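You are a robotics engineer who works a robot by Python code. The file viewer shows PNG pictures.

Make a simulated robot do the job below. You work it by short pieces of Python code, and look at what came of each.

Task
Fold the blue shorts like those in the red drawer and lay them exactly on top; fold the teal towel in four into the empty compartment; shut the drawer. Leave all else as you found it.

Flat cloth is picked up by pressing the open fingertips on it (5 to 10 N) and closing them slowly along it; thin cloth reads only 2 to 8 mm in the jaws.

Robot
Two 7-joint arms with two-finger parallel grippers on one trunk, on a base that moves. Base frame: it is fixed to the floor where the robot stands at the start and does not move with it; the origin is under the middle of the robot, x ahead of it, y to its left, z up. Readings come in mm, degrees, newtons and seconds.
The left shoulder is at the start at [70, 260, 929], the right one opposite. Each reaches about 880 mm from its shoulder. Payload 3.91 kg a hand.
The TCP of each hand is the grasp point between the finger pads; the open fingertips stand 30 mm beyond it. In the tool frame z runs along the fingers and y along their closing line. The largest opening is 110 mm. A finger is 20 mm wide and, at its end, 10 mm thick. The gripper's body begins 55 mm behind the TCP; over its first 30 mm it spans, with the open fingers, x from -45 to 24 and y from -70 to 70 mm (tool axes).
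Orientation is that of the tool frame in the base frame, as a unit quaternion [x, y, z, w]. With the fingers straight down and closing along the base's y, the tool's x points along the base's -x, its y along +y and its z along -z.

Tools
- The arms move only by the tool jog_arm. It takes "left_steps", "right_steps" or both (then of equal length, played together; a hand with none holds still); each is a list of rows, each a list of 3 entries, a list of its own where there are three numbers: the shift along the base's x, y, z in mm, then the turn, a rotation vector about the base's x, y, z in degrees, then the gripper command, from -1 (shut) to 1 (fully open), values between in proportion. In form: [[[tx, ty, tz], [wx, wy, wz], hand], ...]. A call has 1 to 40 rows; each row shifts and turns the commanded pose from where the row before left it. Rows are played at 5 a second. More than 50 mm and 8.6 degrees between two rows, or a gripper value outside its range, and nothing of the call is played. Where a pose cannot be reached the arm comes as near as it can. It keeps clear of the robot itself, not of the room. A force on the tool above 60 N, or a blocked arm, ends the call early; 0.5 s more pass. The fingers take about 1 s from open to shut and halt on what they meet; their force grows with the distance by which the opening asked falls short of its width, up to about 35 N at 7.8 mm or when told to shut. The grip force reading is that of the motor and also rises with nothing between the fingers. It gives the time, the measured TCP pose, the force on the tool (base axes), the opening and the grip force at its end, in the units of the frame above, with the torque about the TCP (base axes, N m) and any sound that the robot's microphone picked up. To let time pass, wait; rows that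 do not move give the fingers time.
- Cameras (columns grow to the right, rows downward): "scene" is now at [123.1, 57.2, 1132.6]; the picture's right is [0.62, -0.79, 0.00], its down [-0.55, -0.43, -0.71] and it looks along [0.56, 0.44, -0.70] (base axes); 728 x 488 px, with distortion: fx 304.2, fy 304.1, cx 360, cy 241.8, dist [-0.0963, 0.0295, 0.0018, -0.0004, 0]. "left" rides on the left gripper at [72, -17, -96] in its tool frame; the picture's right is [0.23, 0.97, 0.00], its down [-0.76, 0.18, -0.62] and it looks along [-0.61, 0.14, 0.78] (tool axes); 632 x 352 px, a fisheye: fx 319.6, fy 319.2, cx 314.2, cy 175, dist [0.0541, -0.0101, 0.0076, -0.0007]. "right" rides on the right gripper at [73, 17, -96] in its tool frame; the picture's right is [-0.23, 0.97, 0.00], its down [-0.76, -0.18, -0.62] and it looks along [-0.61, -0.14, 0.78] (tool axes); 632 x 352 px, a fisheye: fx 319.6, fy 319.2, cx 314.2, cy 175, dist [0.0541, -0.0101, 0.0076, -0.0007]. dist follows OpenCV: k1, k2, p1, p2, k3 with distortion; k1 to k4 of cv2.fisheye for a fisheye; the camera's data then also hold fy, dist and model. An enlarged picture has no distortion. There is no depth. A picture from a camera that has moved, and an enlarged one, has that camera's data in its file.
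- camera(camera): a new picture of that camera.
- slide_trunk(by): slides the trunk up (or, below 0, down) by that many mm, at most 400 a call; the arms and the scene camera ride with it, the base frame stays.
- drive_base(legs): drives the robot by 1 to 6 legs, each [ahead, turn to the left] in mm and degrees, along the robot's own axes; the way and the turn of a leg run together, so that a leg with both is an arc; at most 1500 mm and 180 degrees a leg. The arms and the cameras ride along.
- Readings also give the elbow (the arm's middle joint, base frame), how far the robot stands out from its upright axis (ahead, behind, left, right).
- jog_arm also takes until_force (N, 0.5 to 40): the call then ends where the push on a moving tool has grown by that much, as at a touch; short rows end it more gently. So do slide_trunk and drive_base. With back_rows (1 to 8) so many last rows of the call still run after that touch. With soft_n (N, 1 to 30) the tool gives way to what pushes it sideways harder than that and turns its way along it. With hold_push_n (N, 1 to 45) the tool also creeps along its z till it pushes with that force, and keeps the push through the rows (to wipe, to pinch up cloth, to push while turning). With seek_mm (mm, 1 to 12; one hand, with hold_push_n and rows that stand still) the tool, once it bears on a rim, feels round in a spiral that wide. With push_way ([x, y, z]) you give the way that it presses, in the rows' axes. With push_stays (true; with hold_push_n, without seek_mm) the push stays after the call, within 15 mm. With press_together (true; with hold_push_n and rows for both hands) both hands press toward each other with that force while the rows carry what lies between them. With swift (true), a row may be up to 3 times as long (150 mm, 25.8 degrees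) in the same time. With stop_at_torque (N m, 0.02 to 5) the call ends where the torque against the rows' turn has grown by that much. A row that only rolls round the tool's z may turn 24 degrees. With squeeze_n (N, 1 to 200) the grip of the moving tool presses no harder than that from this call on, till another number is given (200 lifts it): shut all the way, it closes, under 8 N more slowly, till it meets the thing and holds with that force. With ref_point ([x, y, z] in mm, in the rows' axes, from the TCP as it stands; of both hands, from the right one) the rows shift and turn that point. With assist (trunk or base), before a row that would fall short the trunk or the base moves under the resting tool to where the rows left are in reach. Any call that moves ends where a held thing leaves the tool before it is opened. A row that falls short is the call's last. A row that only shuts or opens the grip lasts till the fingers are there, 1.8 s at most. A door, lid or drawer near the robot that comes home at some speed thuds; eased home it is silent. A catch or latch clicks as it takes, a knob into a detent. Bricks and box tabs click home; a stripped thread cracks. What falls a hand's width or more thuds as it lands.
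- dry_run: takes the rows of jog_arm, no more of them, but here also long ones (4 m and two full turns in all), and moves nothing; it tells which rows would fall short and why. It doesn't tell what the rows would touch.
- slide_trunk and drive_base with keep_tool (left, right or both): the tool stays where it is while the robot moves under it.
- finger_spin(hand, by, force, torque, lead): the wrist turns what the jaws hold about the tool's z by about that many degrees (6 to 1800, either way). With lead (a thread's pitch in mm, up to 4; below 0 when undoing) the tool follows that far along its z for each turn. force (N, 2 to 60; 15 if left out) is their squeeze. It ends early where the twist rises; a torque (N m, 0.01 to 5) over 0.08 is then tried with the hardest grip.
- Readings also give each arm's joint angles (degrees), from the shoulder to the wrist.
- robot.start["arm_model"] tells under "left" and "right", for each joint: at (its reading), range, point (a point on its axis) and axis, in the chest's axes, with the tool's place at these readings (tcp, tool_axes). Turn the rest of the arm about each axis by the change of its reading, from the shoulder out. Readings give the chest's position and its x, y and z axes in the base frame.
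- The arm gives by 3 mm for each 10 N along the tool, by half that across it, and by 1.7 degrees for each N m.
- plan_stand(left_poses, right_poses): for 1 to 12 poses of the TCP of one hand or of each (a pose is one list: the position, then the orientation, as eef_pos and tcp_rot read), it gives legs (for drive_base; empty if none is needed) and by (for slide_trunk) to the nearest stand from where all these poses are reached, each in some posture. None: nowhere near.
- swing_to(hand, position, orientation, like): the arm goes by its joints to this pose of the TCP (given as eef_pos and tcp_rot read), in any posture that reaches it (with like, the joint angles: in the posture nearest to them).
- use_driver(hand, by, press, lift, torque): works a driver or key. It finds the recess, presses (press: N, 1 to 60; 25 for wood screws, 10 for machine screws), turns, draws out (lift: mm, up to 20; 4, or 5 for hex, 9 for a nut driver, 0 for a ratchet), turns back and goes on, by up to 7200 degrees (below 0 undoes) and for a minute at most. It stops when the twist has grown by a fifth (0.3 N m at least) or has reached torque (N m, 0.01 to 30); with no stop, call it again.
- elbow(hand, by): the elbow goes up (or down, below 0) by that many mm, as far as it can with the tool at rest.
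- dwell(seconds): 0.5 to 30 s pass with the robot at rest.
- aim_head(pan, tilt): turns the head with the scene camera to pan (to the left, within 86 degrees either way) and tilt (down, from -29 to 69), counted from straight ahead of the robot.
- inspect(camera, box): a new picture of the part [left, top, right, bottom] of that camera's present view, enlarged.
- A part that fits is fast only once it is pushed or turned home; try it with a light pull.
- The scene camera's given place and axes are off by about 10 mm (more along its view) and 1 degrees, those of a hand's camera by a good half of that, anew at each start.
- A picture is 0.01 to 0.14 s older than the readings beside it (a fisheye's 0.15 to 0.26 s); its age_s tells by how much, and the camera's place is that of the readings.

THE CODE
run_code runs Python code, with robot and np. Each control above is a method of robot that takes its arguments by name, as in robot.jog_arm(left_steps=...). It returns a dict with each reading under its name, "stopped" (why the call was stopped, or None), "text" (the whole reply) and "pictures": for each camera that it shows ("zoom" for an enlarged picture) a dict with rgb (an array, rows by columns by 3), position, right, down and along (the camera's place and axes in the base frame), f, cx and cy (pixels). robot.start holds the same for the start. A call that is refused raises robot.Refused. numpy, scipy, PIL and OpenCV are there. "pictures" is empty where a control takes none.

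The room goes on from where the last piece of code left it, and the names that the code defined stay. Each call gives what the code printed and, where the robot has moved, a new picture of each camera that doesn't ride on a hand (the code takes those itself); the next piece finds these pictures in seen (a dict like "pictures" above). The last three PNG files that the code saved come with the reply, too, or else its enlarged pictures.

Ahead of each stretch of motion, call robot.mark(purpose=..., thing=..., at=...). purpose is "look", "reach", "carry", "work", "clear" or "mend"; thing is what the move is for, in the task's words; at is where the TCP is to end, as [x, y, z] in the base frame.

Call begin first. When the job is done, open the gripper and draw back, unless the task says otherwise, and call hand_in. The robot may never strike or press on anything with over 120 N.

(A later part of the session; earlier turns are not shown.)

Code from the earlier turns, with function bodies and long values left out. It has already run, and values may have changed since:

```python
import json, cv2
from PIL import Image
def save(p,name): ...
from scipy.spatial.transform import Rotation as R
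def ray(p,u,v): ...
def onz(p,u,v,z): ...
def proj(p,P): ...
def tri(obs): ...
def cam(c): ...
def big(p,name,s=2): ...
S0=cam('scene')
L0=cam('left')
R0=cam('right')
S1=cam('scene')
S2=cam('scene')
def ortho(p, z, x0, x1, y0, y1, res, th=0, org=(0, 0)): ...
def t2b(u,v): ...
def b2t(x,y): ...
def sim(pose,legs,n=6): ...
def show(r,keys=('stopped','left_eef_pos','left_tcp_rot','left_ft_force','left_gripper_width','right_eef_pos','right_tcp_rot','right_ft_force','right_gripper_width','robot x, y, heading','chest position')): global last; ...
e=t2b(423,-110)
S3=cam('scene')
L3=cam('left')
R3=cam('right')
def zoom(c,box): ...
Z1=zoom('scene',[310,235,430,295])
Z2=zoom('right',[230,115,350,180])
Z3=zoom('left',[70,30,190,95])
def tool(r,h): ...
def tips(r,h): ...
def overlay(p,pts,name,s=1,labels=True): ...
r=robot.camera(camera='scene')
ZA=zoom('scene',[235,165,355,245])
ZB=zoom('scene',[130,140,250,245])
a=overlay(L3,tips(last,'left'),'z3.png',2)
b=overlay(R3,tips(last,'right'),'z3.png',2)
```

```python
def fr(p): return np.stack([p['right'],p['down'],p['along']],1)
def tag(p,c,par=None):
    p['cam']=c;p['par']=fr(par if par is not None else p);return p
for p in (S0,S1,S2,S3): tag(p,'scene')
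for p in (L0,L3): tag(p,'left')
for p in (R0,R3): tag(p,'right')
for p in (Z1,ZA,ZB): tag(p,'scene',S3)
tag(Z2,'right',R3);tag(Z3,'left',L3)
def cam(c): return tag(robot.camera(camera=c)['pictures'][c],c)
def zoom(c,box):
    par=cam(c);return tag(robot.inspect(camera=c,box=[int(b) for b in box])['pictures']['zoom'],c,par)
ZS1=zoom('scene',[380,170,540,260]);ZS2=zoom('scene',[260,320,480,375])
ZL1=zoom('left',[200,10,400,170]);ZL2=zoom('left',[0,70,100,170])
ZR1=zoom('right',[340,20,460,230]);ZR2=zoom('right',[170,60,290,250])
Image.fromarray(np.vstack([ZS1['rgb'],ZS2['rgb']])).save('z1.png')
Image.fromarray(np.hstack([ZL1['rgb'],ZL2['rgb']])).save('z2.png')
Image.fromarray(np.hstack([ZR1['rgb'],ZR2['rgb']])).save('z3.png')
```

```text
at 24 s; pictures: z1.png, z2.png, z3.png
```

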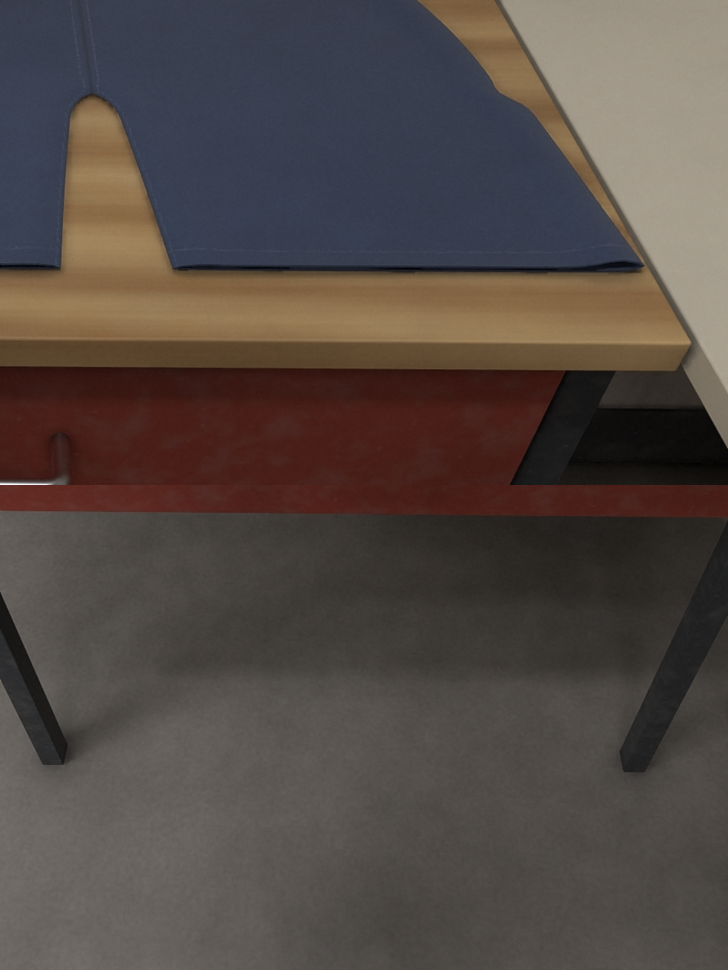

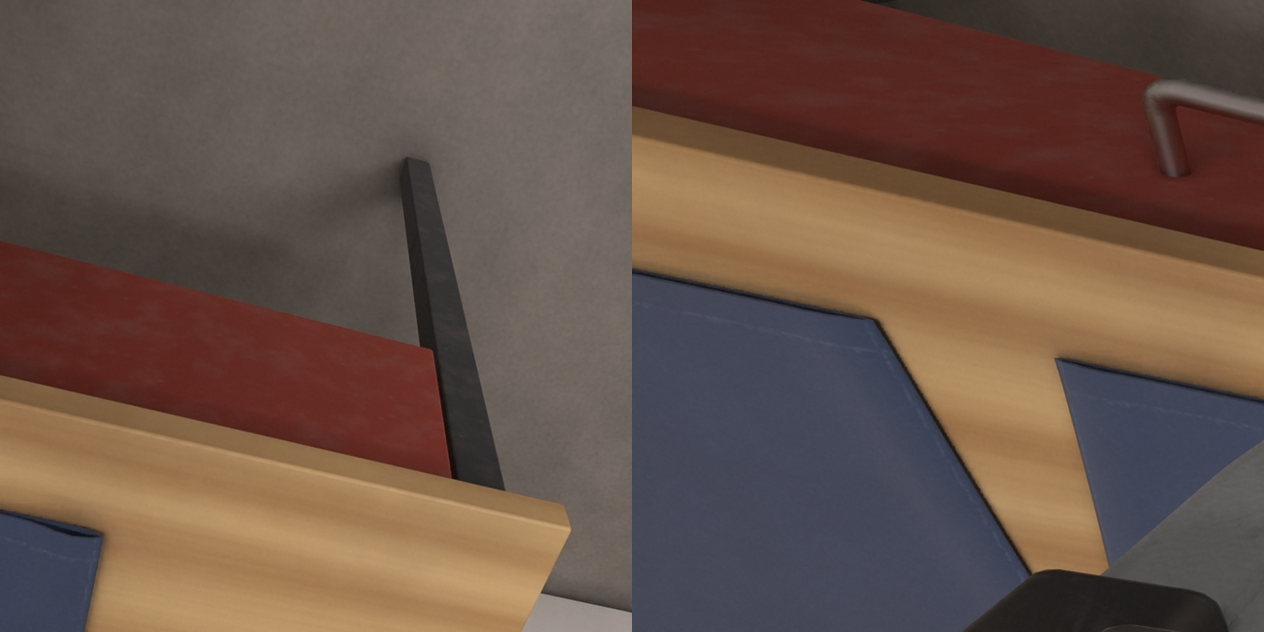

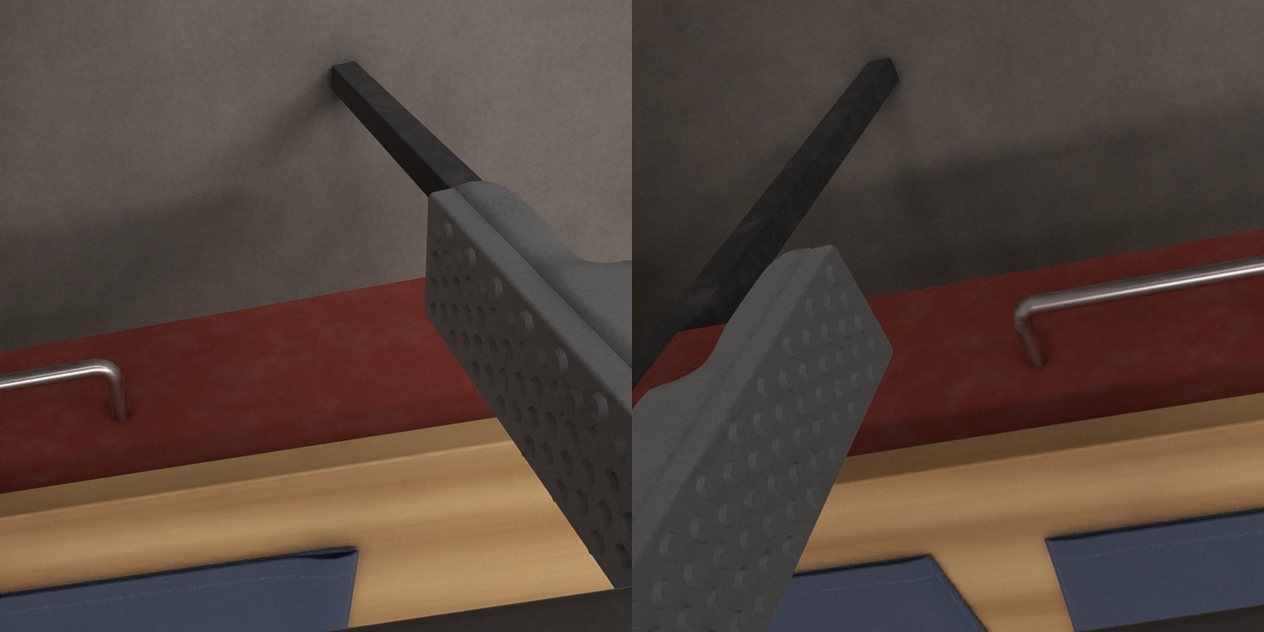

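```python
from scipy.optimize import least_squares
CAL={c:np.zeros(6) for c in('scene','left','right')}
def cor(p,cal=None):
    k=(cal or CAL)[p['cam']];T=p['par'];U,_,Vt=np.linalg.svd(T);T=U@Vt
    Rw=T@R.from_rotvec(np.radians(k[3:])).as_matrix()@T.T
    q=dict(p);q['position']=np.array(p['position'])+T@k[:3]
    for a in('right','down','along'): q[a]=Rw@np.array(p[a])
    return q
tl=tips(last,'left');tr=tips(last,'right')
t0l=tips(robot.start,'left');t0r=tips(robot.start,'right')
h=lambda x:(x+.5)/2-.5
KN=[(ZA,139,433,tr[5]),(ZA,157,378,tr[4]),(ZA,635,426,tr[1]),(ZB,229,258,tl[5]),(ZB,252,229,tl[4]),
 (L3,h(375),h(172),tl[1]),(L3,h(374),h(245),tl[0]),(L3,h(857),h(270),tl[5]),(L3,h(825),h(334),tl[4]),
 (ZR1,429,193,tr[5]),(ZR1,425,310,tr[4]),(ZR2,832-632,245,tr[1]),(ZR2,893-632,352,tr[0])]
UN={'corner':([(ZB,416,438),(ZL1,571,529),(S0,475.5,239),(R0,399,152),(S1,206.5,320)],None),
 'footL':([(ZS2,63,764-485),(ZL1,408,157),(ZR1,334,66)],0),
 'footR':([(ZS2,624,771-485),(ZR2,890-632,57),(Z3,297,23)],0),
 'hemLo':([(ZA,326,323),(ZL1,103,535),(ZR1,358,550)],None),
 'hemLi':([(ZS1,61,266),(ZL2,1056-632,359),(ZR2,1046-632,539),(Z3,3,561)],None),
 'hemRi':([(ZS1,174,267),(ZL2,875-632,320),(ZR2,931-632,556)],None),
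 'postL':([(Z1,158,200),(Z2,568,350)],None),'postR':([(Z1,507,204),(Z2,126,422),(Z3,142,343)],None),
 'bendL':([(Z1,160,267),(Z2,545,262),(Z3,532,355)],None),'bendR':([(Z1,505,268),(Z2,108,330),(Z3,127,257)],None),
 'backR':([(S3,476,133),(S0,317,69)],None),
 'frontR':([(ZS1,690,344),(R3,88,218)],None),
}
def bundle():
    global CAL,PT
    names=list(UN);x0=np.concatenate([CAL['scene'],CAL['left'],CAL['right']]+[tri([(cor(p),u,v) for p,u,v in UN[n][0]])[0] for n in names])
    def res(x,verbose=False):
        cal={'scene':x[:6],'left':x[6:12],'right':x[12:18]};o=[]
        o+=list(x[:6]/[8,8,12,1,1,1])+list(x[6:12]/[4,4,7,.6,.6,.6])+list(x[12:18]/[4,4,7,.6,.6,.6])
        def e(p,u,v,X,s0):
            q=cor(p,cal);d=np.linalg.norm(X-q['position']);s=np.hypot(max(.7,p['f']/700),s0/d*p['f'])
            ee=(proj(q,X)[0]-[u,v]);
            if verbose: print('   ',p['cam'],ee*d/p['f'],end='')
            return list(ee/s)
        for p,u,v,X in KN: o+=e(p,u,v,X,0.8)
        for i,n in enumerate(names):
            X=x[18+3*i:21+3*i]
            if verbose: print('\n',n,X,end='')
            for p,u,v in UN[n][0]: o+=e(p,u,v,X,1.5)
            if UN[n][1] is not None:o.append((X[2]-UN[n][1])/1.)
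        return np.array(o)
    s=least_squares(res,x0,loss='soft_l1');x=s.x
    CAL={'scene':x[:6],'left':x[6:12],'right':x[12:18]};PT={n:x[18+3*i:21+3*i] for i,n in enumerate(names)}
    res(x,True);print();print({k:np.round(v,2).tolist() for k,v in CAL.items()},s.cost)
bundle()
```

```text
scene [0.5 0.6]    scene [ 0.8 -0.7]    scene [-0.6 -0.1]    scene [-0.7  0.8]    scene [ 0.3 -0.7]    left [ 0.2 -0.4]    left [0.1 1.1]    left [-0.1 -0.6]    left [-0.3  0.1]    right [ 0.  -0.1]    right [-0.1  1.1]    right [-0.1 -0.5]    right [0.1 0.3]
 corner [512.  116.4 796.5]    scene [0.1 1.9]    left [0.2 0.5]    scene [0.6 1.1]    right [-0.1 -0.9]    scene [-6.  -6.9]
 footL [545.3 149.6   0. ]    scene [-0.1  0.7]    left [ 0.4 -0.1]    right [-0.3  0.8]
 footR [1256.5  447.4   -0. ]    scene [ 0.6 -1.1]    right [ 0.7 -0.2]    left [-0.  -0.6]
 hemLo [699.7 257.6 803.9]    scene [0.1 0.5]    left [-0.3  0.3]    right [ 0.3 -0.1]
 hemLi [959.4 368.4 798.3]    scene [-0.2  0.2]    left [-0.1  0. ]    right [-0.2  0.1]    left [0.1 0.1]
 hemRi [1022.3  395.2  797.2]    scene [-0.4  0.2]    left [-0.3  0.7]    right [-0.2 -1. ]
 postL [835.6 259.9 701.8]    scene [ 0.3 -0.4]    right [ 0.2 -0.4]
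 postR [982.1 324.6 696.2]    scene [ 0.4 -0.2]    right [ 0.8 -1.2]    left [-0.5  0.5]
 bendL [851.  230.2 695.4]    scene [ 0.2 -1.1]    right [-0.1 -1.1]    left [0.1 0.2]
 bendR [992.9 289.7 695.4]    scene [ 0. -1.]    right [-0.9  1.3]    left [ 1.1 -1.3]
 backR [1089.   997.6  792.8]    scene [-0.1  0.8]    scene [-0.3 -0.7]
 frontR [1313.4  455.2  787.4]    scene [-0.2  1.4]    right [-0.2  2. ]
{'scene': [8.16, -3.06, 8.01, -0.28, 0.24, 1.14], 'left': [2.01, 2.08, 3.67, 0.29, 0.28, 0.3], 'right': [-0.57, 2.34, 10.51, -0.05, 0.09, 0.01]} 15.346507215000672
at 24 s; pictures: none, as the robot has not moved
```

```python
TH=22.85;ORG=np.array([512.,116.5]);ZT=793.
RT=R.from_euler('z',TH,degrees=True);MT=RT.as_matrix();O3=np.array([ORG[0],ORG[1],0.])
def B(p): return O3+MT@np.array(p,float)
def T(p): return (np.array(p,float)-O3)@MT
R00=R.from_matrix(np.array([[0,-1,0],[-1,0,0],[0,0,-1.]]).T)
def ori(yaw=0,tilt=0,tdir=90):
    # table frame. yaw 0: closing along u. tilt: fingers lean toward direction tdir (90=+v)
    d=np.array([np.cos(np.radians(tdir)),np.sin(np.radians(tdir)),0]);ax=np.cross([0,0,-1],d)
    return R.from_rotvec(ax*np.radians(tilt))*R.from_euler('z',yaw,degrees=True)*R00
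def pose(h,r=None):
    r=r or last
    return T(r[h+'_eef_pos']),RT.inv()*R.from_quat(r[h+'_tcp_rot'])
GR={'left':1.,'right':1.}
def g(w): return float(np.clip(w/55-1,-1,1))
def st(r):
    global last
    last=r
    print('t',r['clock'],'stopped',r['stopped'],'base',b2t(*r['robot x, y, heading'][:2]),round(r['robot x, y, heading'][2]-TH,1),'chest z',r['chest position'][2])
    for h in('left','right'):
        p,q=pose(h);M=q.as_matrix()
        print(' ',h,p,'z',np.round(M[:,2],2).tolist(),'y',np.round(M[:,1],2).tolist(),'F',np.array(r[h+'_ft_force'])@MT,'w',r[h+'_gripper_width'],'gf',r[h+'_gripper_force'],'J',np.round(r[h+'_joint angles']).astype(int).tolist())
    ex=[l for l in r['text'].split('\n') if not l.startswith(('clock','left_','right_','trunk travel','robot x','stands out','chest ','head pan'))]
    if ex: print('  ',ex)
from scipy.spatial.transform import Slerp
from scipy.interpolate import PchipInterpolator
def path(h,wps,n=None,step=45,astep=8,start=None,ease=True,smooth=True):
    # wps: list of (pos, rot or None, grip or None) in table frame -> dense sampler
    p0,q0=start or pose(h);P=[p0];Q=[q0];G=[GR[h]]
    for w in wps:
        P.append(np.array(w[0],float));Q.append(w[1] if len(w)>1 and w[1] is not None else Q[-1]);G.append(w[2] if len(w)>2 and w[2] is not None else G[-1])
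    c=[0]
    for i in range(1,len(P)): c.append(c[-1]+max(np.linalg.norm(P[i]-P[i-1])/step,np.degrees((Q[i]*Q[i-1].inv()).magnitude())/astep,1e-3))
    c=np.array(c);sl=Slerp(c,R.concatenate(Q));P=np.array(P)
    fp=PchipInterpolator(c,P) if (smooth and len(P)>2) else (lambda s:np.stack([np.interp(s,c,P[:,k]) for k in range(3)],1))
    def make(n):
        t=np.linspace(0,1,n+1)
        if ease and n>3:
            v=np.minimum(1,np.minimum(np.arange(n)+1,n-np.arange(n))/2.2);t=np.concatenate([[0],np.cumsum(v)])/v.sum()
        s=np.clip(t*c[-1],0,c[-1]);pp=fp(s);qq=sl(s);gg=np.interp(s,c,G)
        rows=[]
        for i in range(n):
            rows.append([(MT@(pp[i+1]-pp[i])).tolist(),(MT@np.degrees((qq[i+1]*qq[i].inv()).as_rotvec())).tolist(),float(gg[i+1])])
        return rows
    ok=lambda rows:all(np.linalg.norm(r[0])<=min(49.5,step*1.12) and np.linalg.norm(r[1])<=8.55 for r in rows)
    k=n or max(1,int(np.ceil(c[-1])))
    while not ok(make(k)): k+=1
    return make(k)
def plan(left=None,right=None,**kw):
    d={h:w for h,w in(('left',left),('right',right)) if w}
    rows={h:path(h,w,**kw) for h,w in d.items()}
    while len({len(x) for x in rows.values()})>1:
        n=max(len(x) for x in rows.values());kw['n']=n;rows={h:path(h,w,**kw) for h,w in d.items()}
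    return {h+'_steps':x for h,x in rows.items()}
def run(rows,**kw):
    n=len(next(iter(rows.values())))
    for i in range(0,n,40):
        r=robot.jog_arm(**{k:v[i:i+40] for k,v in rows.items()},**kw)
        if r['stopped']: break
    for k,v in rows.items(): GR[k.split('_')[0]]=v[-1][2]
    st(r);return r
def dry(rows):
    r=robot.dry_run(**rows);print(len(next(iter(rows.values()))),'rows:',r['text']);return r
def mark(purpose,thing,at): robot.mark(purpose=purpose,thing=thing,at=[float(x) for x in B(at)])
for n,p in PT.items(): print(n,T(p))
st(last)
for yaw in(90,-90):
  for tilt in (50,65):
    q=ori(yaw,tilt);print(yaw,tilt)
    dry(plan(right=[([460,-110,760],q,g(50)),([460,-38,701])]))
    dry(plan(right=[([460,-110,760],q,g(50)),([460,-38,701]),([460,-400,701])]))
```

```text
corner [ -0.   -0.1 796.5]
footL [43.5 17.6  0. ]
footR [814.6  15.8  -0. ]
hemLo [227.7  57.2 803.9]
hemLi [510.1  58.3 798.3]
hemRi [578.5  58.6 797.2]
postL [353.9   6.5 701.8]
postR [514.    9.2 696.2]
bendL [356.5 -26.9 695.4]
bendR [510.4 -27.1 695.4]
backR [873.8 587.9 792.8]
frontR [870.    0.9 787.4]
t 21.9 stopped None base [ 431.7 -701.8] 91.7 chest z 1129.2
  left [ 153.9 -155.6 1078.1] z [0.0, -0.0, -1.0] y [-1.0, -0.03, -0.0] F [-0.4  0.1 -0.3] w 110.0 gf 0.3 J [135, 23, -130, 91, -71, 40, 150]
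  right [ 343.6 -252.8 1078.4] z [0.0, 0.0, -1.0] y [-1.0, -0.03, -0.0] F [-0.2  0.1 -0.1] w 110.0 gf 0.1 J [138, -12, -115, 88, -54, 48, -165]
   ['cut short: leg 3']
90 50
Traceback (most recent call last):
  File "code10", line 70, in <module>
    dry(plan(right=[([460,-110,760],q,g(50)),([460,-38,701])]))
        ~~~~^^^^^^^^^^^^^^^^^^^^^^^^^^^^^^^^^^^^^^^^^^^^^^^^^^
  File "code10", line 51, in plan
    rows={h:path(h,w,**kw) for h,w in d.items()}
            ~~~~^^^^^^^^^^
  File "code10", line 33, in path
    for i in range(1,len(P)): c.append(c[-1]+max(np.linalg.norm(P[i]-P[i-1])/step,np.degrees((Q[i]*Q[i-1].inv()).magnitude())/astep,1e-3))
                                                                                              ~~~~^~~~~~~~~~~~~
TypeError: unsupported operand type(s) for *: 'int' and 'scipy.spatial.transform._rotation.Rotation'
at 24 s; pictures: none, as the robot has not moved
```

```python
_path=path
def path(h,wps,**kw): return _path(h,[w if isinstance(w,tuple) else (w,) for w in wps],**kw)
def dry(rows):
    n=len(next(iter(rows.values())))
    if n>40:
        out={}
        for k,v in rows.items():
            m=int(np.ceil(n/40));o=[]
            for i in range(0,n,m):
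                q=R.identity()
                for x in v[i:i+m]: q=R.from_rotvec(x[1],degrees=True)*q
                o.append([np.sum([x[0] for x in v[i:i+m]],0).tolist(),q.as_rotvec(degrees=True).tolist(),v[i:i+m][-1][2]])
            out[k]=o
        rows=out
    r=robot.dry_run(**rows);print(n,'rows:',r['text']);return r
for yaw in(90,-90):
  for tilt in (50,65):
    q=ori(yaw,tilt);print(yaw,tilt)
    rr=dry(plan(right=[([460,-110,760],q,g(50)),([460,-38,701])]))
    dry(plan(right=[([460,-110,760],q,g(50)),([460,-38,701]),([460,-400,701])]))
print(rr.keys())
```

```text
90 50
15 rows: right hand would fall short: row 4, 5, 6, 7, 8, 9, 10, 11, 12, 13, 14, 15 (row 4: the arm would meet the robot's body; short by 29.0 mm and 8.0 degrees; another posture of the arm reaches the last pose; with assist the robot looks for a place from which the rows are in reach)
42 rows: right hand would fall short: row 3, 4, 5, 6, 7, 8, 9, 10, 11, 12, 13, 14, 15, 16, 17, 18, 19, 20, 21 (row 3: the arm would meet the robot's body; short by 16.0 mm and 4.0 degrees; the last pose is in reach with the trunk moved by 50.0 mm; with assist the robot looks for a place from which the rows are in reach)
90 65
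16 rows: right hand would fall short: row 4, 5, 6, 7, 8, 9, 10, 11, 12, 13, 14, 15, 16 (row 4: the arm would meet the robot's body; short by 28.0 mm and 8.0 degrees; another posture of the arm reaches the last pose; with assist the robot looks for a place from which the rows are in reach)
44 rows: right hand would fall short: row 3, 4, 5, 6, 7, 8, 9, 10, 11, 12, 13, 14, 15, 16, 17, 18, 19, 20, 21, 22 (row 3: the arm would meet the robot's body; short by 14.0 mm and 4.0 degrees; another posture of the arm reaches the last pose; with assist the robot looks for a place from which the rows are in reach)
-90 50
16 rows: every row is in reach
43 rows: right hand would fall short: row 22 (row 22: joint 6 at its end (1 is at the shoulder); short by 24.0 mm and 0.0 degrees; the last pose is in reach with the trunk moved by 50.0 mm; with assist the robot looks for a place from which the rows are in reach)
-90 65
16 rows: every row is in reach
44 rows: right hand would fall short: row 21, 22 (row 21: joint 6 at its end (1 is at the shoulder); short by 10.0 mm and 0.0 degrees; another posture of the arm reaches the last pose; with assist the robot looks for a place from which the rows are in reach)
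dict_keys(['stopped', 'text', 'every row is in reach', 'pictures'])
at 24 s; pictures: scene
```

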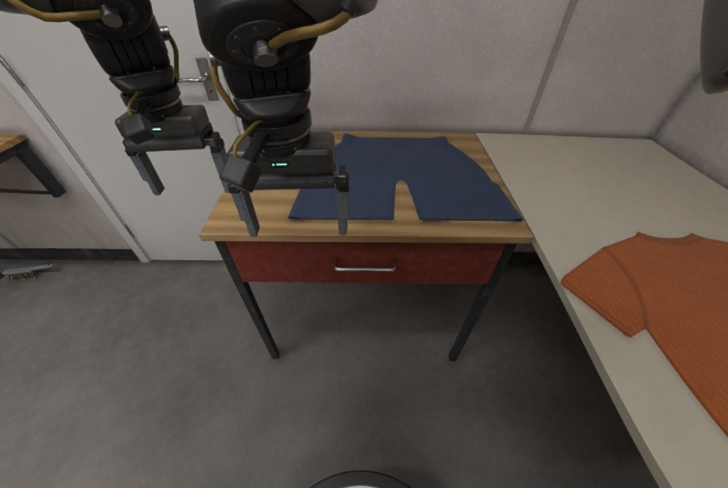

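```python
o,d=ray(cor(S0),258,230);o=T(o);d=d@MT;print('drawer side rear',o+d*(70-o[0])/d[0])
o,d=ray(cor(S0),264,253);o=T(o);d=d@MT;print('drawer side rear bottom',o+d*(70-o[0])/d[0])
qH=ori(-90,62);zH=qH.as_matrix()[:,2];bar=np.array([450,-30,695.5])
mark('reach','red drawer handle',bar-12*zH)
r=run(plan(right=[(bar-12*zH-130*zH+[0,0,10],qH,g(44)),(bar-12*zH-60*zH,)]))
Rp=cam('right');Sp=cam('scene')
pts=[B([u,-30,695.5]) for u in(365,400,450,500)]+[PT['postL'],PT['postR']]
overlay(cor(Rp),pts,'r.png',2);overlay(cor(zoom('scene',[300,220,440,310])),pts,'z1.png')
```

```text
drawer side rear [ 70.  452.7 657.8]
drawer side rear bottom [ 70.  457.6 578.3]
t 27.6 stopped None base [ 431.7 -701.8] 91.7 chest z 1129.2
  left [ 153.8 -155.6 1078.2] z [0.0, -0.0, -1.0] y [-1.0, -0.03, 0.0] F [-0.1  0.2 -0.3] w 110.0 gf 0.0 J [135, 23, -130, 91, -71, 40, 150]
  right [449.5 -93.5 729. ] z [-0.0, 0.88, -0.47] y [-0.0, 0.47, 0.88] F [ 0.3 -1.6 -2. ] w 44.0 gf 0.1 J [85, -13, -142, 84, -59, -60, -67]
   ["right joints allow a turn about the tool's z of: [360.0, -110.0]"]
at 28 s; pictures: scene, r.png, z1.png
```

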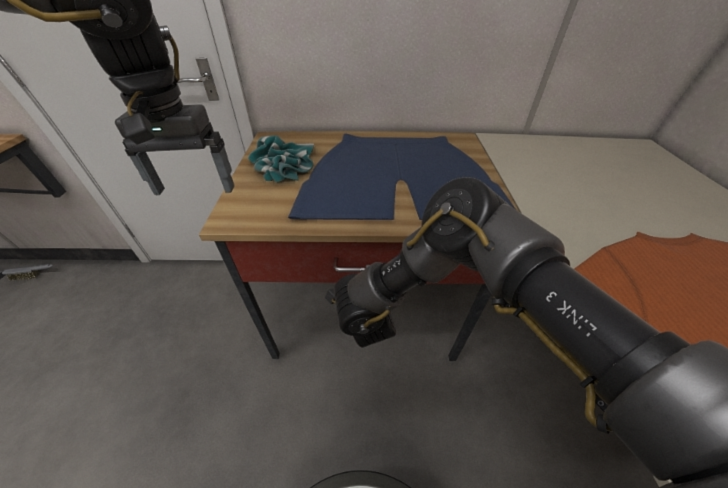

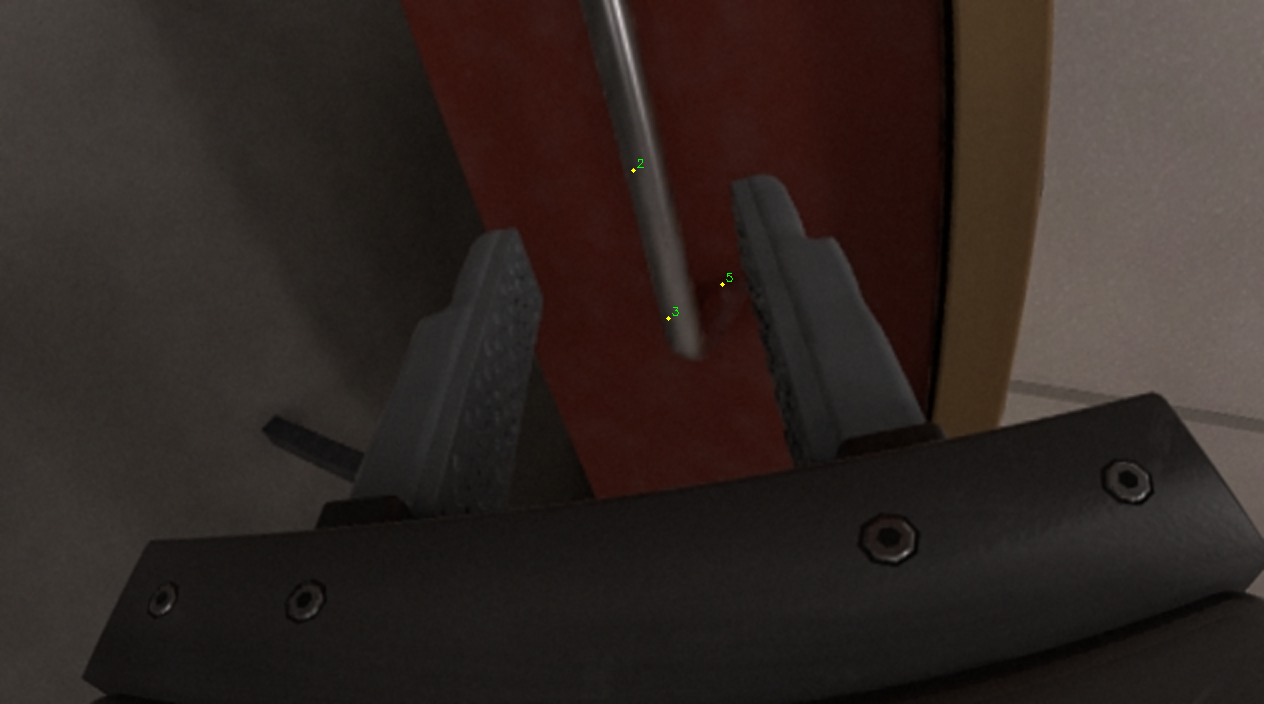

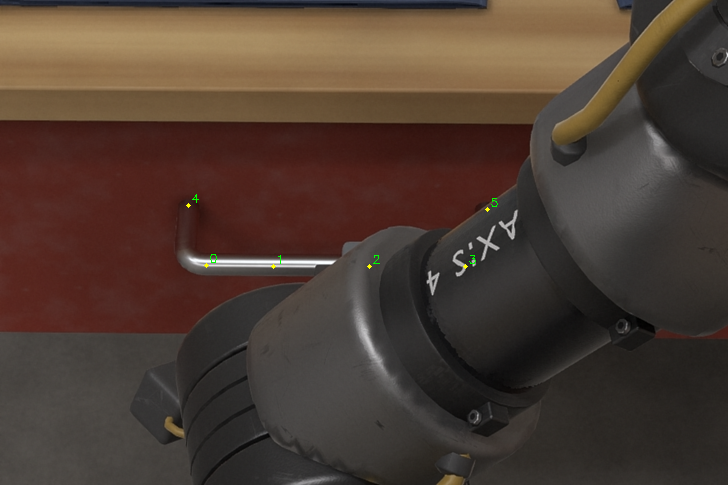

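```python
UN['bendR'][0].append((Rp,h(686),h(344)));UN['postR'][0].append((Rp,h(735),h(287)))
bundle();print(T(PT['bendR']),T(PT['postR']))
bar=np.array([450,-32,699.5])
r=run(plan(right=[(bar-11*zH,)],step=25))
r=robot.jog_arm(right_steps=[[[0,0,0],[0,0,0],-1]]);GR['right']=-1;st(r)
```

```text
scene [0.6 0.6]    scene [ 1.  -0.6]    scene [-0.4  0.1]    scene [-0.8  0.6]    scene [ 0.2 -0.8]    left [ 0.4 -0.3]    left [0.3 1.2]    left [-0.2 -0.5]    left [-0.3  0.1]    right [ 0.1 -0.1]    right [-0.1  1.2]    right [-0.  -0.5]    right [0.2 0.3]
 corner [512.6 116.6 796.5]    scene [-0.1  2.1]    left [0.5 0.1]    scene [0.3 1.3]    right [ 0.3 -0.6]    scene [-6.4 -7.3]
 footL [547.2 152.    0. ]    scene [0.3 0.6]    left [ 0.5 -0.2]    right [-0.1  0.7]
 footR [1259.5  449.8    0. ]    scene [ 1.5 -0.4]    right [ 0.4 -0.4]    left [ 0.5 -0. ]
 hemLo [700.5 257.9 804.6]    scene [0.3 0.5]    left [-0.3  0.2]    right [ 0.5 -0. ]
 hemLi [960.2 367.8 800.2]    scene [-0.2  0.1]    left [-0. -0.]    right [-0.2  0.2]    left [ 0.1 -0. ]
 hemRi [1023.   394.4  799.4]    scene [-0.4  0.2]    left [-0.2  0.7]    right [-0.3 -0.8]
 postL [836.7 259.7 703.6]    scene [ 0.4 -0.4]    right [ 0.2 -0.4]
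 postR [982.4 322.9 700.5]    scene [-0.4 -0.9]    right [ 1.1 -0.8]    left [-1.4  0.3]    right [-1.1 -0.1]
 bendL [851.9 230.4 696.7]    scene [ 0.3 -1.1]    right [-0.1 -1.1]    left [0.1 0.2]
 bendR [993.6 288.9 698.2]    scene [-0.2 -1.1]    right [-1.   1.3]    left [ 0.5 -1.6]    right [-0.3 -0.7]
 backR [1089.9  998.   794.6]    scene [-0.2  1.6]    scene [-0.6 -1.4]
 frontR [1313.8  454.8  789.6]    scene [-0.2  1.4]    right [-0.2  2.2]
{'scene': [7.27, -2.78, 7.61, -0.21, 0.36, 1.07], 'left': [2.46, 1.95, 3.24, 0.24, 0.11, 0.27], 'right': [-0.24, 2.09, 10.42, -0.15, -0.04, -0.02]} 16.64879499193074
[510.8 -28.1 698.2] [513.7   7.6 700.5]
t 28.6 stopped None base [ 431.7 -701.8] 91.7 chest z 1129.2
  left [ 154.  -155.5 1078.3] z [0.0, -0.0, -1.0] y [-1.0, -0.03, -0.0] F [ 0.   0.1 -0.2] w 110.0 gf 0.1 J [135, 23, -130, 91, -71, 40, 150]
  right [450.4 -41.9 704.8] z [-0.0, 0.88, -0.47] y [-0.0, 0.47, 0.88] F [ 0.2 -1.8 -1.6] w 44.0 gf 0.0 J [82, -10, -143, 72, -39, -56, -89]
   ["right joints allow a turn about the tool's z of: [340.0, -80.0]"]
t 29.6 stopped None base [ 431.7 -701.8] 91.7 chest z 1129.2
  left [ 153.8 -155.6 1078.1] z [0.0, -0.0, -1.0] y [-1.0, -0.03, -0.0] F [-0.2  0.2 -0.2] w 110.0 gf 0.1 J [135, 23, -130, 91, -71, 40, 150]
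  right [450.8 -41.1 705.9] z [-0.0, 0.88, -0.47] y [-0.0, 0.47, 0.88] F [-0.2  1.4 -0.1] w 11.6 gf 35.2 J [82, -10, -143, 72, -39, -56, -89]
   ["right joints allow a turn about the tool's z of: [340.0, -80.0]"]
at 30 s; pictures: scene
```

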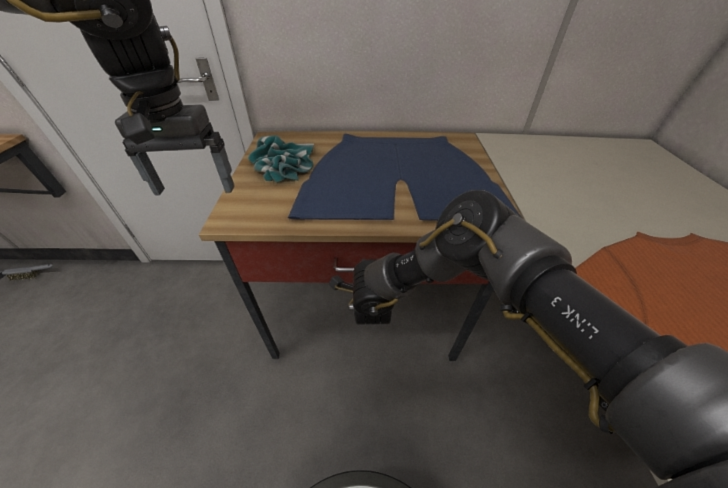

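```python
p,q=pose('right')
mark('work','red drawer',p+[0,-300,0])
rows=plan(right=[(p+[0,-300,0],)],step=22)
dry(rows)
r=run(rows,soft_n=8)
S4=cam('scene');big(S4,'s.png')
```

```text
14 rows: right hand would fall short: row 13, 14 (row 13: joint 6 at its end (1 is at the shoulder); short by 8.0 mm and 0.0 degrees; another posture of the arm reaches the last pose; with assist the robot looks for a place from which the rows are in reach)
t 32.8 stopped None base [ 431.7 -701.8] 91.7 chest z 1129.2
  left [ 153.4 -153.8 1077.4] z [0.0, -0.0, -1.0] y [-1.0, -0.03, -0.0] F [-0.   0.2  0.1] w 110.0 gf 0.0 J [135, 23, -130, 91, -71, 40, 150]
  right [ 451.1 -317.   706.6] z [0.01, 0.87, -0.5] y [-0.0, 0.5, 0.87] F [ -5.3   7.2 -18.9] w 11.6 gf 34.6 J [46, 10, -105, 114, -40, -115, -126]
   ['right hand out of reach, approached as far as the arm can: row 13 (row 13: joint 6 at its end (1 is at the shoulder); short by 10.0 mm and 0.0 degrees)', "right joints allow a turn about the tool's z of: [90.0, -40.0]"]
at 33 s; pictures: scene, s.png
```

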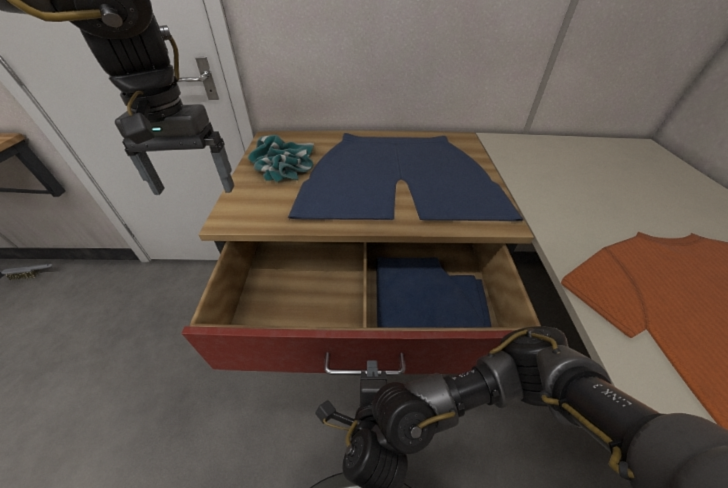

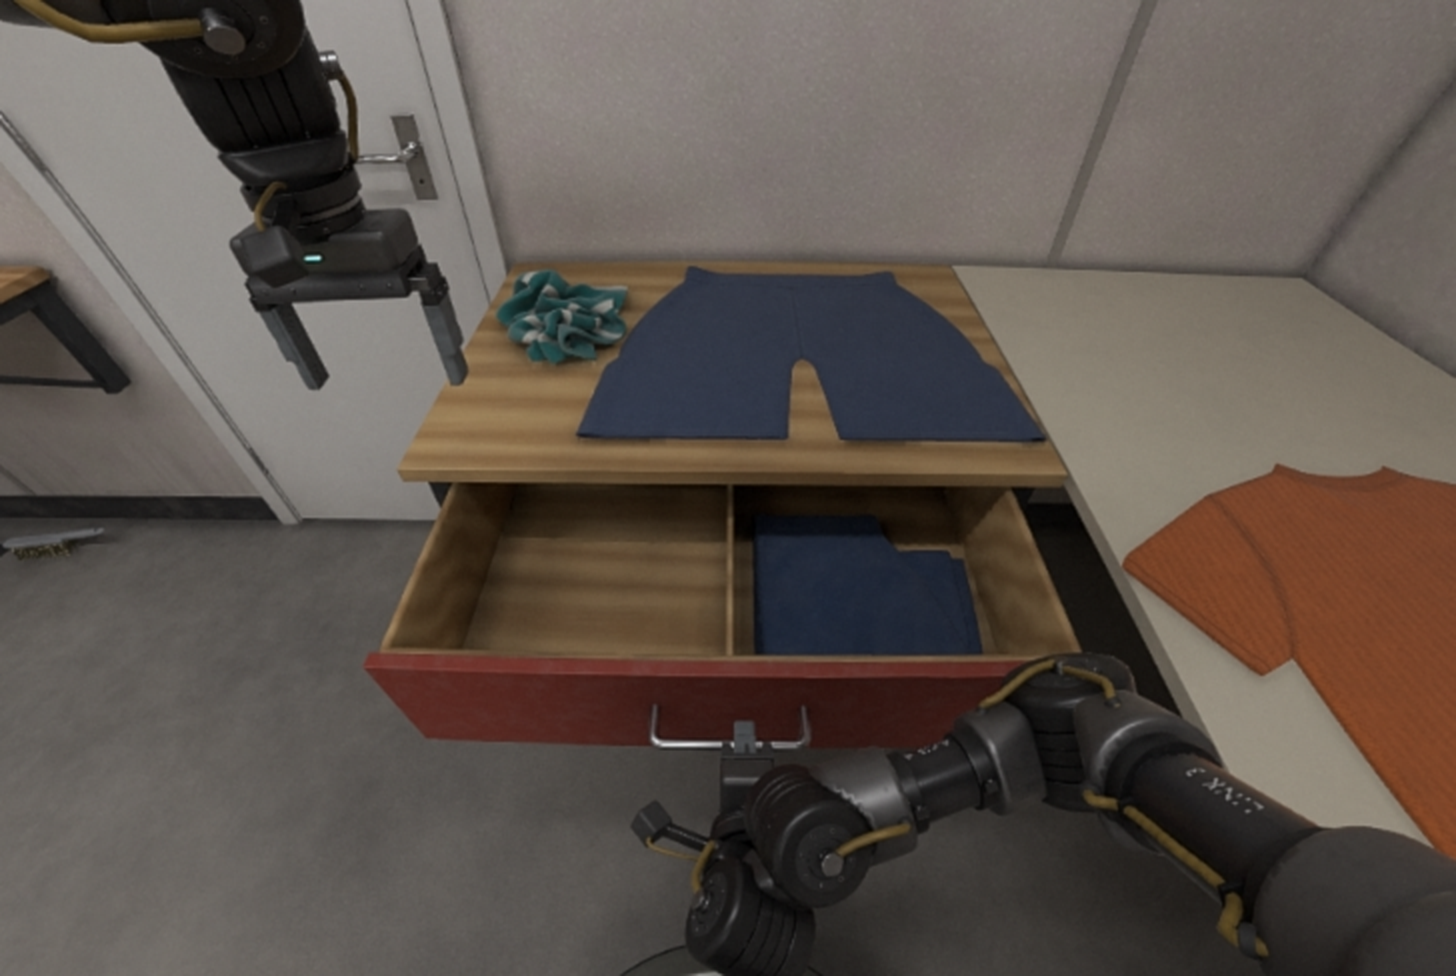

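```python
def gam(a,gm=0.6,k=1.0): return (np.clip(a/255.*k,0,1)**gm*255).astype(np.uint8)
ZD=zoom('scene',[365,240,505,335]);Image.fromarray(gam(ZD['rgb'],0.7,2.2)).resize((1456,970),Image.CUBIC if hasattr(Image,'CUBIC') else Image.BICUBIC).save('z1.png')
ZF=zoom('scene',[280,120,530,230]);Image.fromarray(gam(ZF['rgb'],0.8,1.6)).resize((1456,970),Image.BICUBIC).save('z2.png')
def top(p,z,u0,u1,v0,v1,res=1.,grid=50,k=1.3,gm=.8):
    p=cor(p);us=np.arange(u0,u1,res);vs=np.arange(v1,v0,-res);V,U=np.meshgrid(vs,us,indexing='ij')
    P=np.stack([U,V,np.full_like(U,z,dtype=float)],-1).reshape(-1,3)@MT.T+O3
    q=proj(p,P).reshape(len(vs),len(us),2).astype(np.float32)
    im=gam(cv2.remap(p['rgb'],q[...,0],q[...,1],cv2.INTER_CUBIC),gm,k)
    if grid:
        for u in range(int(np.ceil(u0/grid))*grid,int(u1),grid):
            cv2.putText(im,str(u),(int((u-u0)/res)-12,im.shape[0]-4),0,.4,(255,255,0),1)
            for v in range(int(np.ceil(v0/grid))*grid,int(v1),grid):
                cv2.drawMarker(im,(int(round((u-u0)/res)),int(round((v1-v)/res))),(255,255,0),cv2.MARKER_CROSS,5,1)
        for v in range(int(np.ceil(v0/grid))*grid,int(v1),grid): cv2.putText(im,str(v),(2,int((v1-v)/res)+4),0,.4,(255,255,0),1)
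    return im
Image.fromarray(top(ZF,798,150,900,0,620,0.65)).save('z3.png')
```

```text
at 33 s; pictures: z1.png, z2.png, z3.png
```

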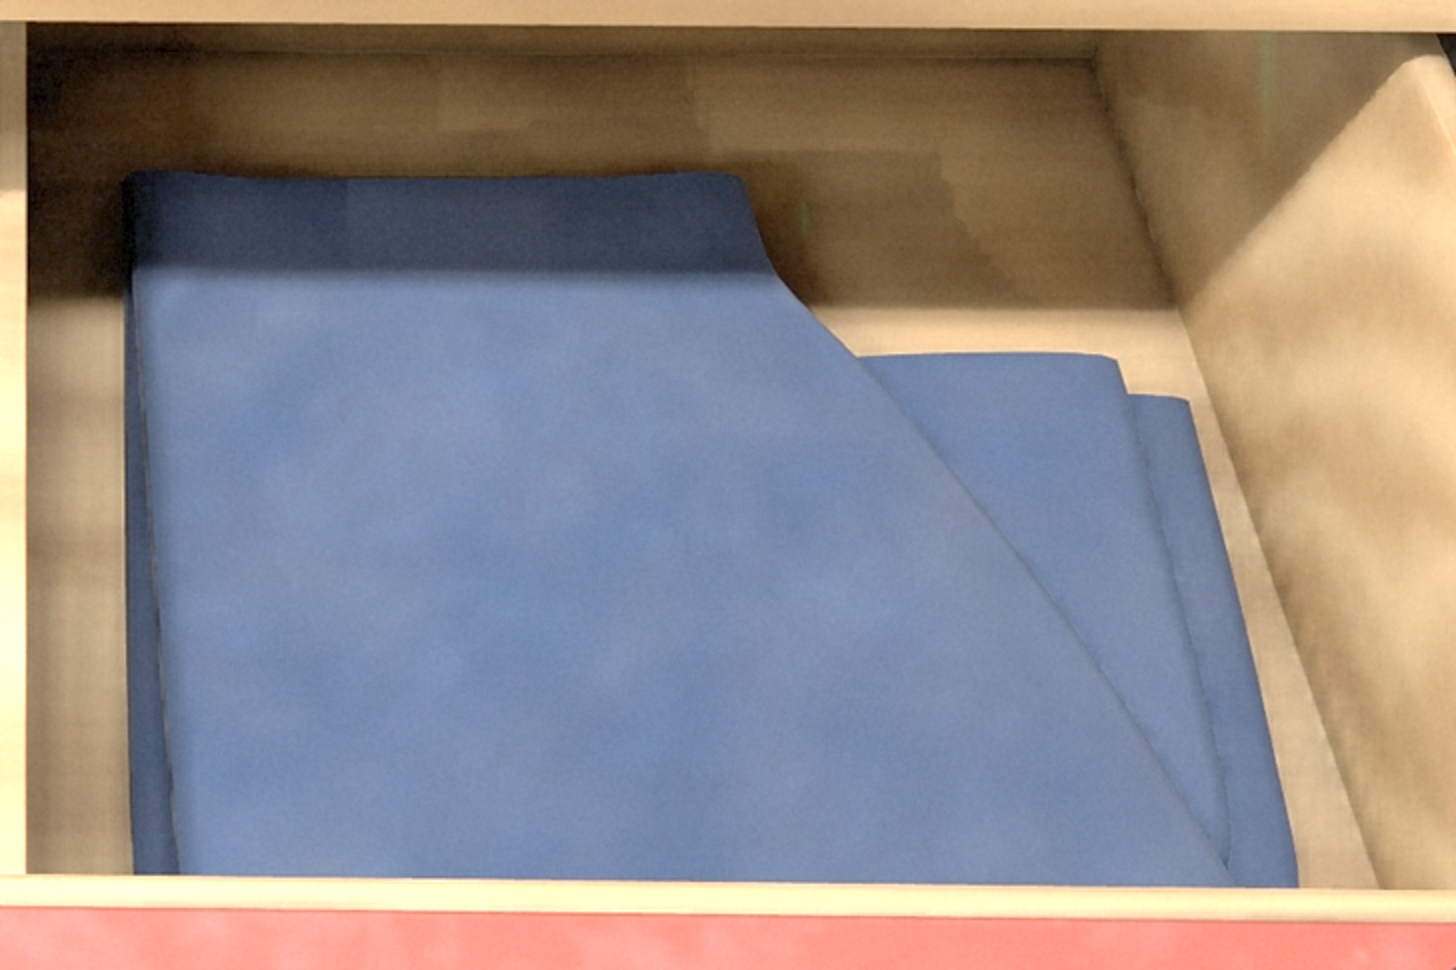

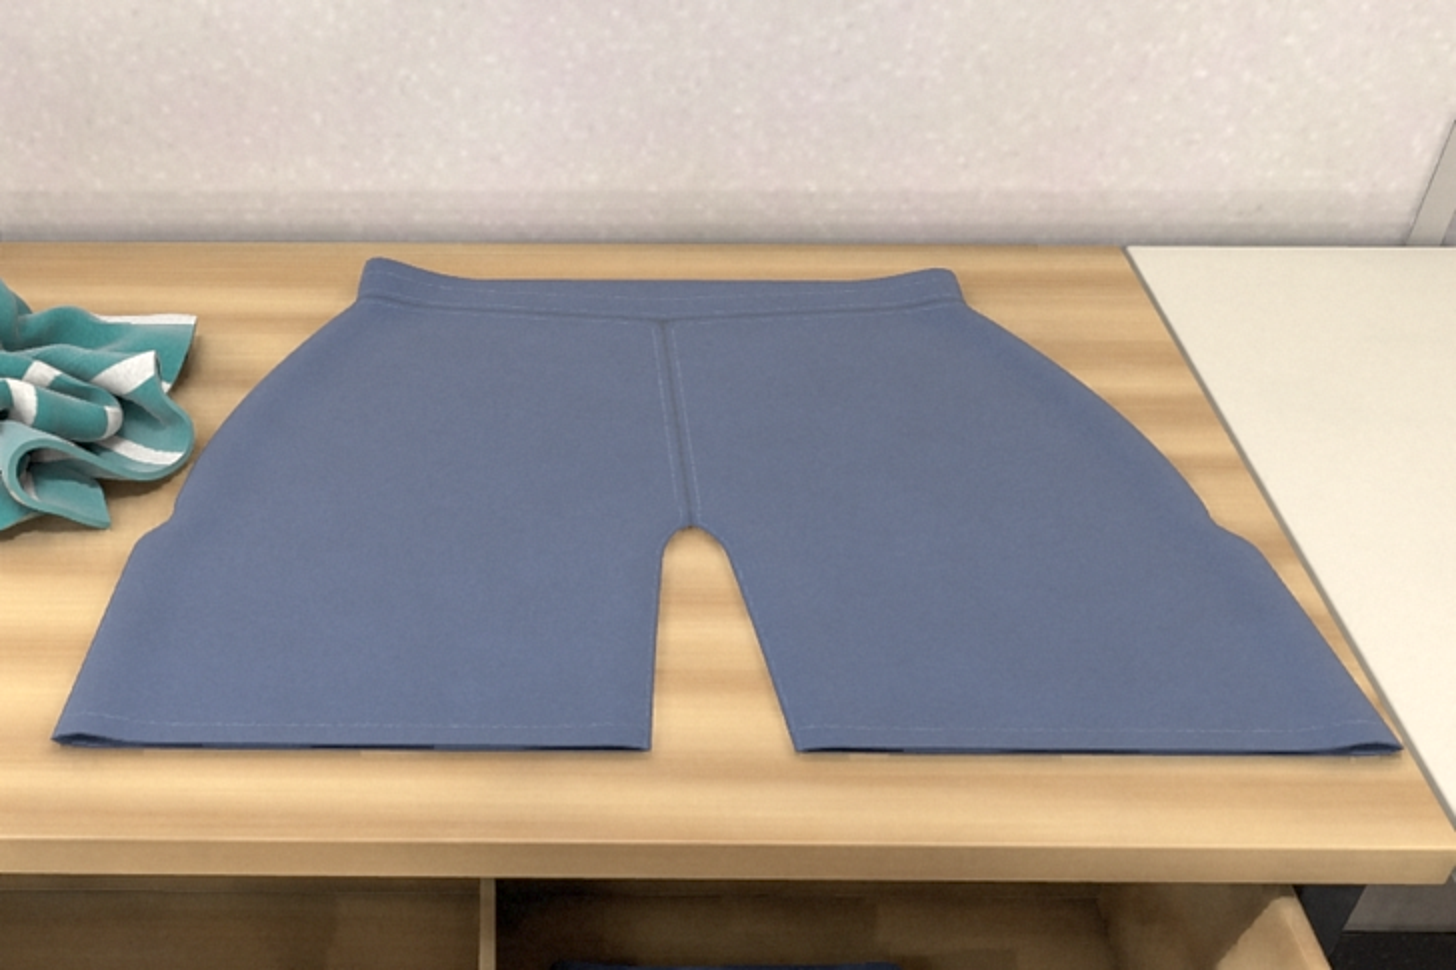

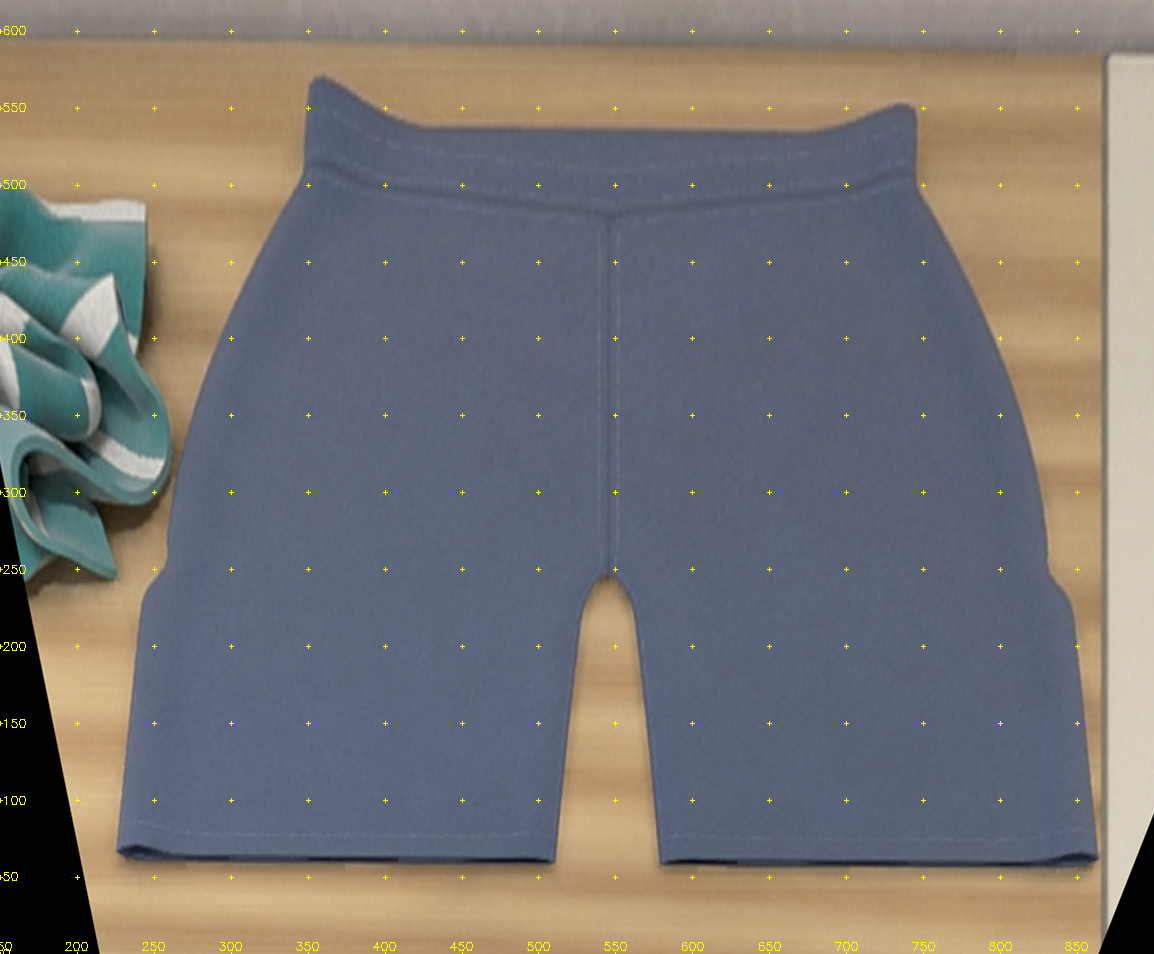

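```python
def hit(p,u,v,axis,val):
    o,d=ray(cor(p),u,v);o=T(o);d=d@MT;return o+d*(val-o[axis])/d[axis]
def hz(p,u,v,z): return hit(p,u,v,2,z)
ZE=zoom('scene',[175,235,385,375]);Image.fromarray(gam(ZE['rgb'],0.8,1.8)).resize((1456,970),Image.BICUBIC).save('z1.png')
print('front top L',hit(S4,h(366),h(665),1,-268),'front bottom L',hit(S4,h(428),h(738),1,-268))
for z in (750,760): print(z,'Lwall',hz(S4,h(455),h(490),z),hz(S4,h(392),h(645),z),'Rwall',hz(S4,h(1003),h(492),z),hz(S4,h(1065),h(650),z),'div',hz(S4,h(730),h(490),z),hz(S4,h(730),h(655),z))
for z in (600,620,640): print(z,'floor L',hz(S4,h(512),h(487),z),hz(S4,h(465),h(648),z),'R',hz(ZD,h(1185),h(310),z),hz(ZD,h(1380),h(885),z),'back',hz(ZD,h(1095),h(58),z))
Image.fromarray(top(ZD,625,400,820,-260,200,0.5,k=2.2,gm=.7)).save('z2.png')
L4=cam('left');Image.fromarray(gam(L4['rgb'],.8,1.6)).resize((1264,704),Image.BICUBIC).save('l.png')
```

```text
front top L [  67.4 -268.   783.6] front bottom L [  63.8 -268.   599.3]
750 Lwall [ 61.  10. 750.] [  64.7 -225.9  750. ] Rwall [799.5   9.5 750. ] [ 795.  -226.9  750. ] div [433.2  11.4 750. ] [ 433.6 -230.3  750. ]
760 Lwall [ 67.4   0.3 760. ] [  71.1 -231.5  760. ] Rwall [793.1  -0.1 760. ] [ 788.7 -232.5  760. ] div [433.2   1.7 760. ] [ 433.6 -235.8  760. ]
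600 floor L [ 62.9 162.5 600. ] [  74.3 -143.4  600. ] R [796.2  46.4 600. ] [ 794.5 -147.9  600. ] back [795.5 154.3 600. ]
620 floor L [ 73. 143. 620.] [  84.2 -154.6  620. ] R [786.2  30.  620. ] [ 784.6 -159.   620. ] back [785.6 135.  620. ]
640 floor L [ 83.2 123.4 640. ] [  94.  -165.8  640. ] R [776.2  13.7 640. ] [ 774.6 -170.   640. ] back [775.6 115.7 640. ]
at 33 s; pictures: z1.png, z2.png, l.png
```

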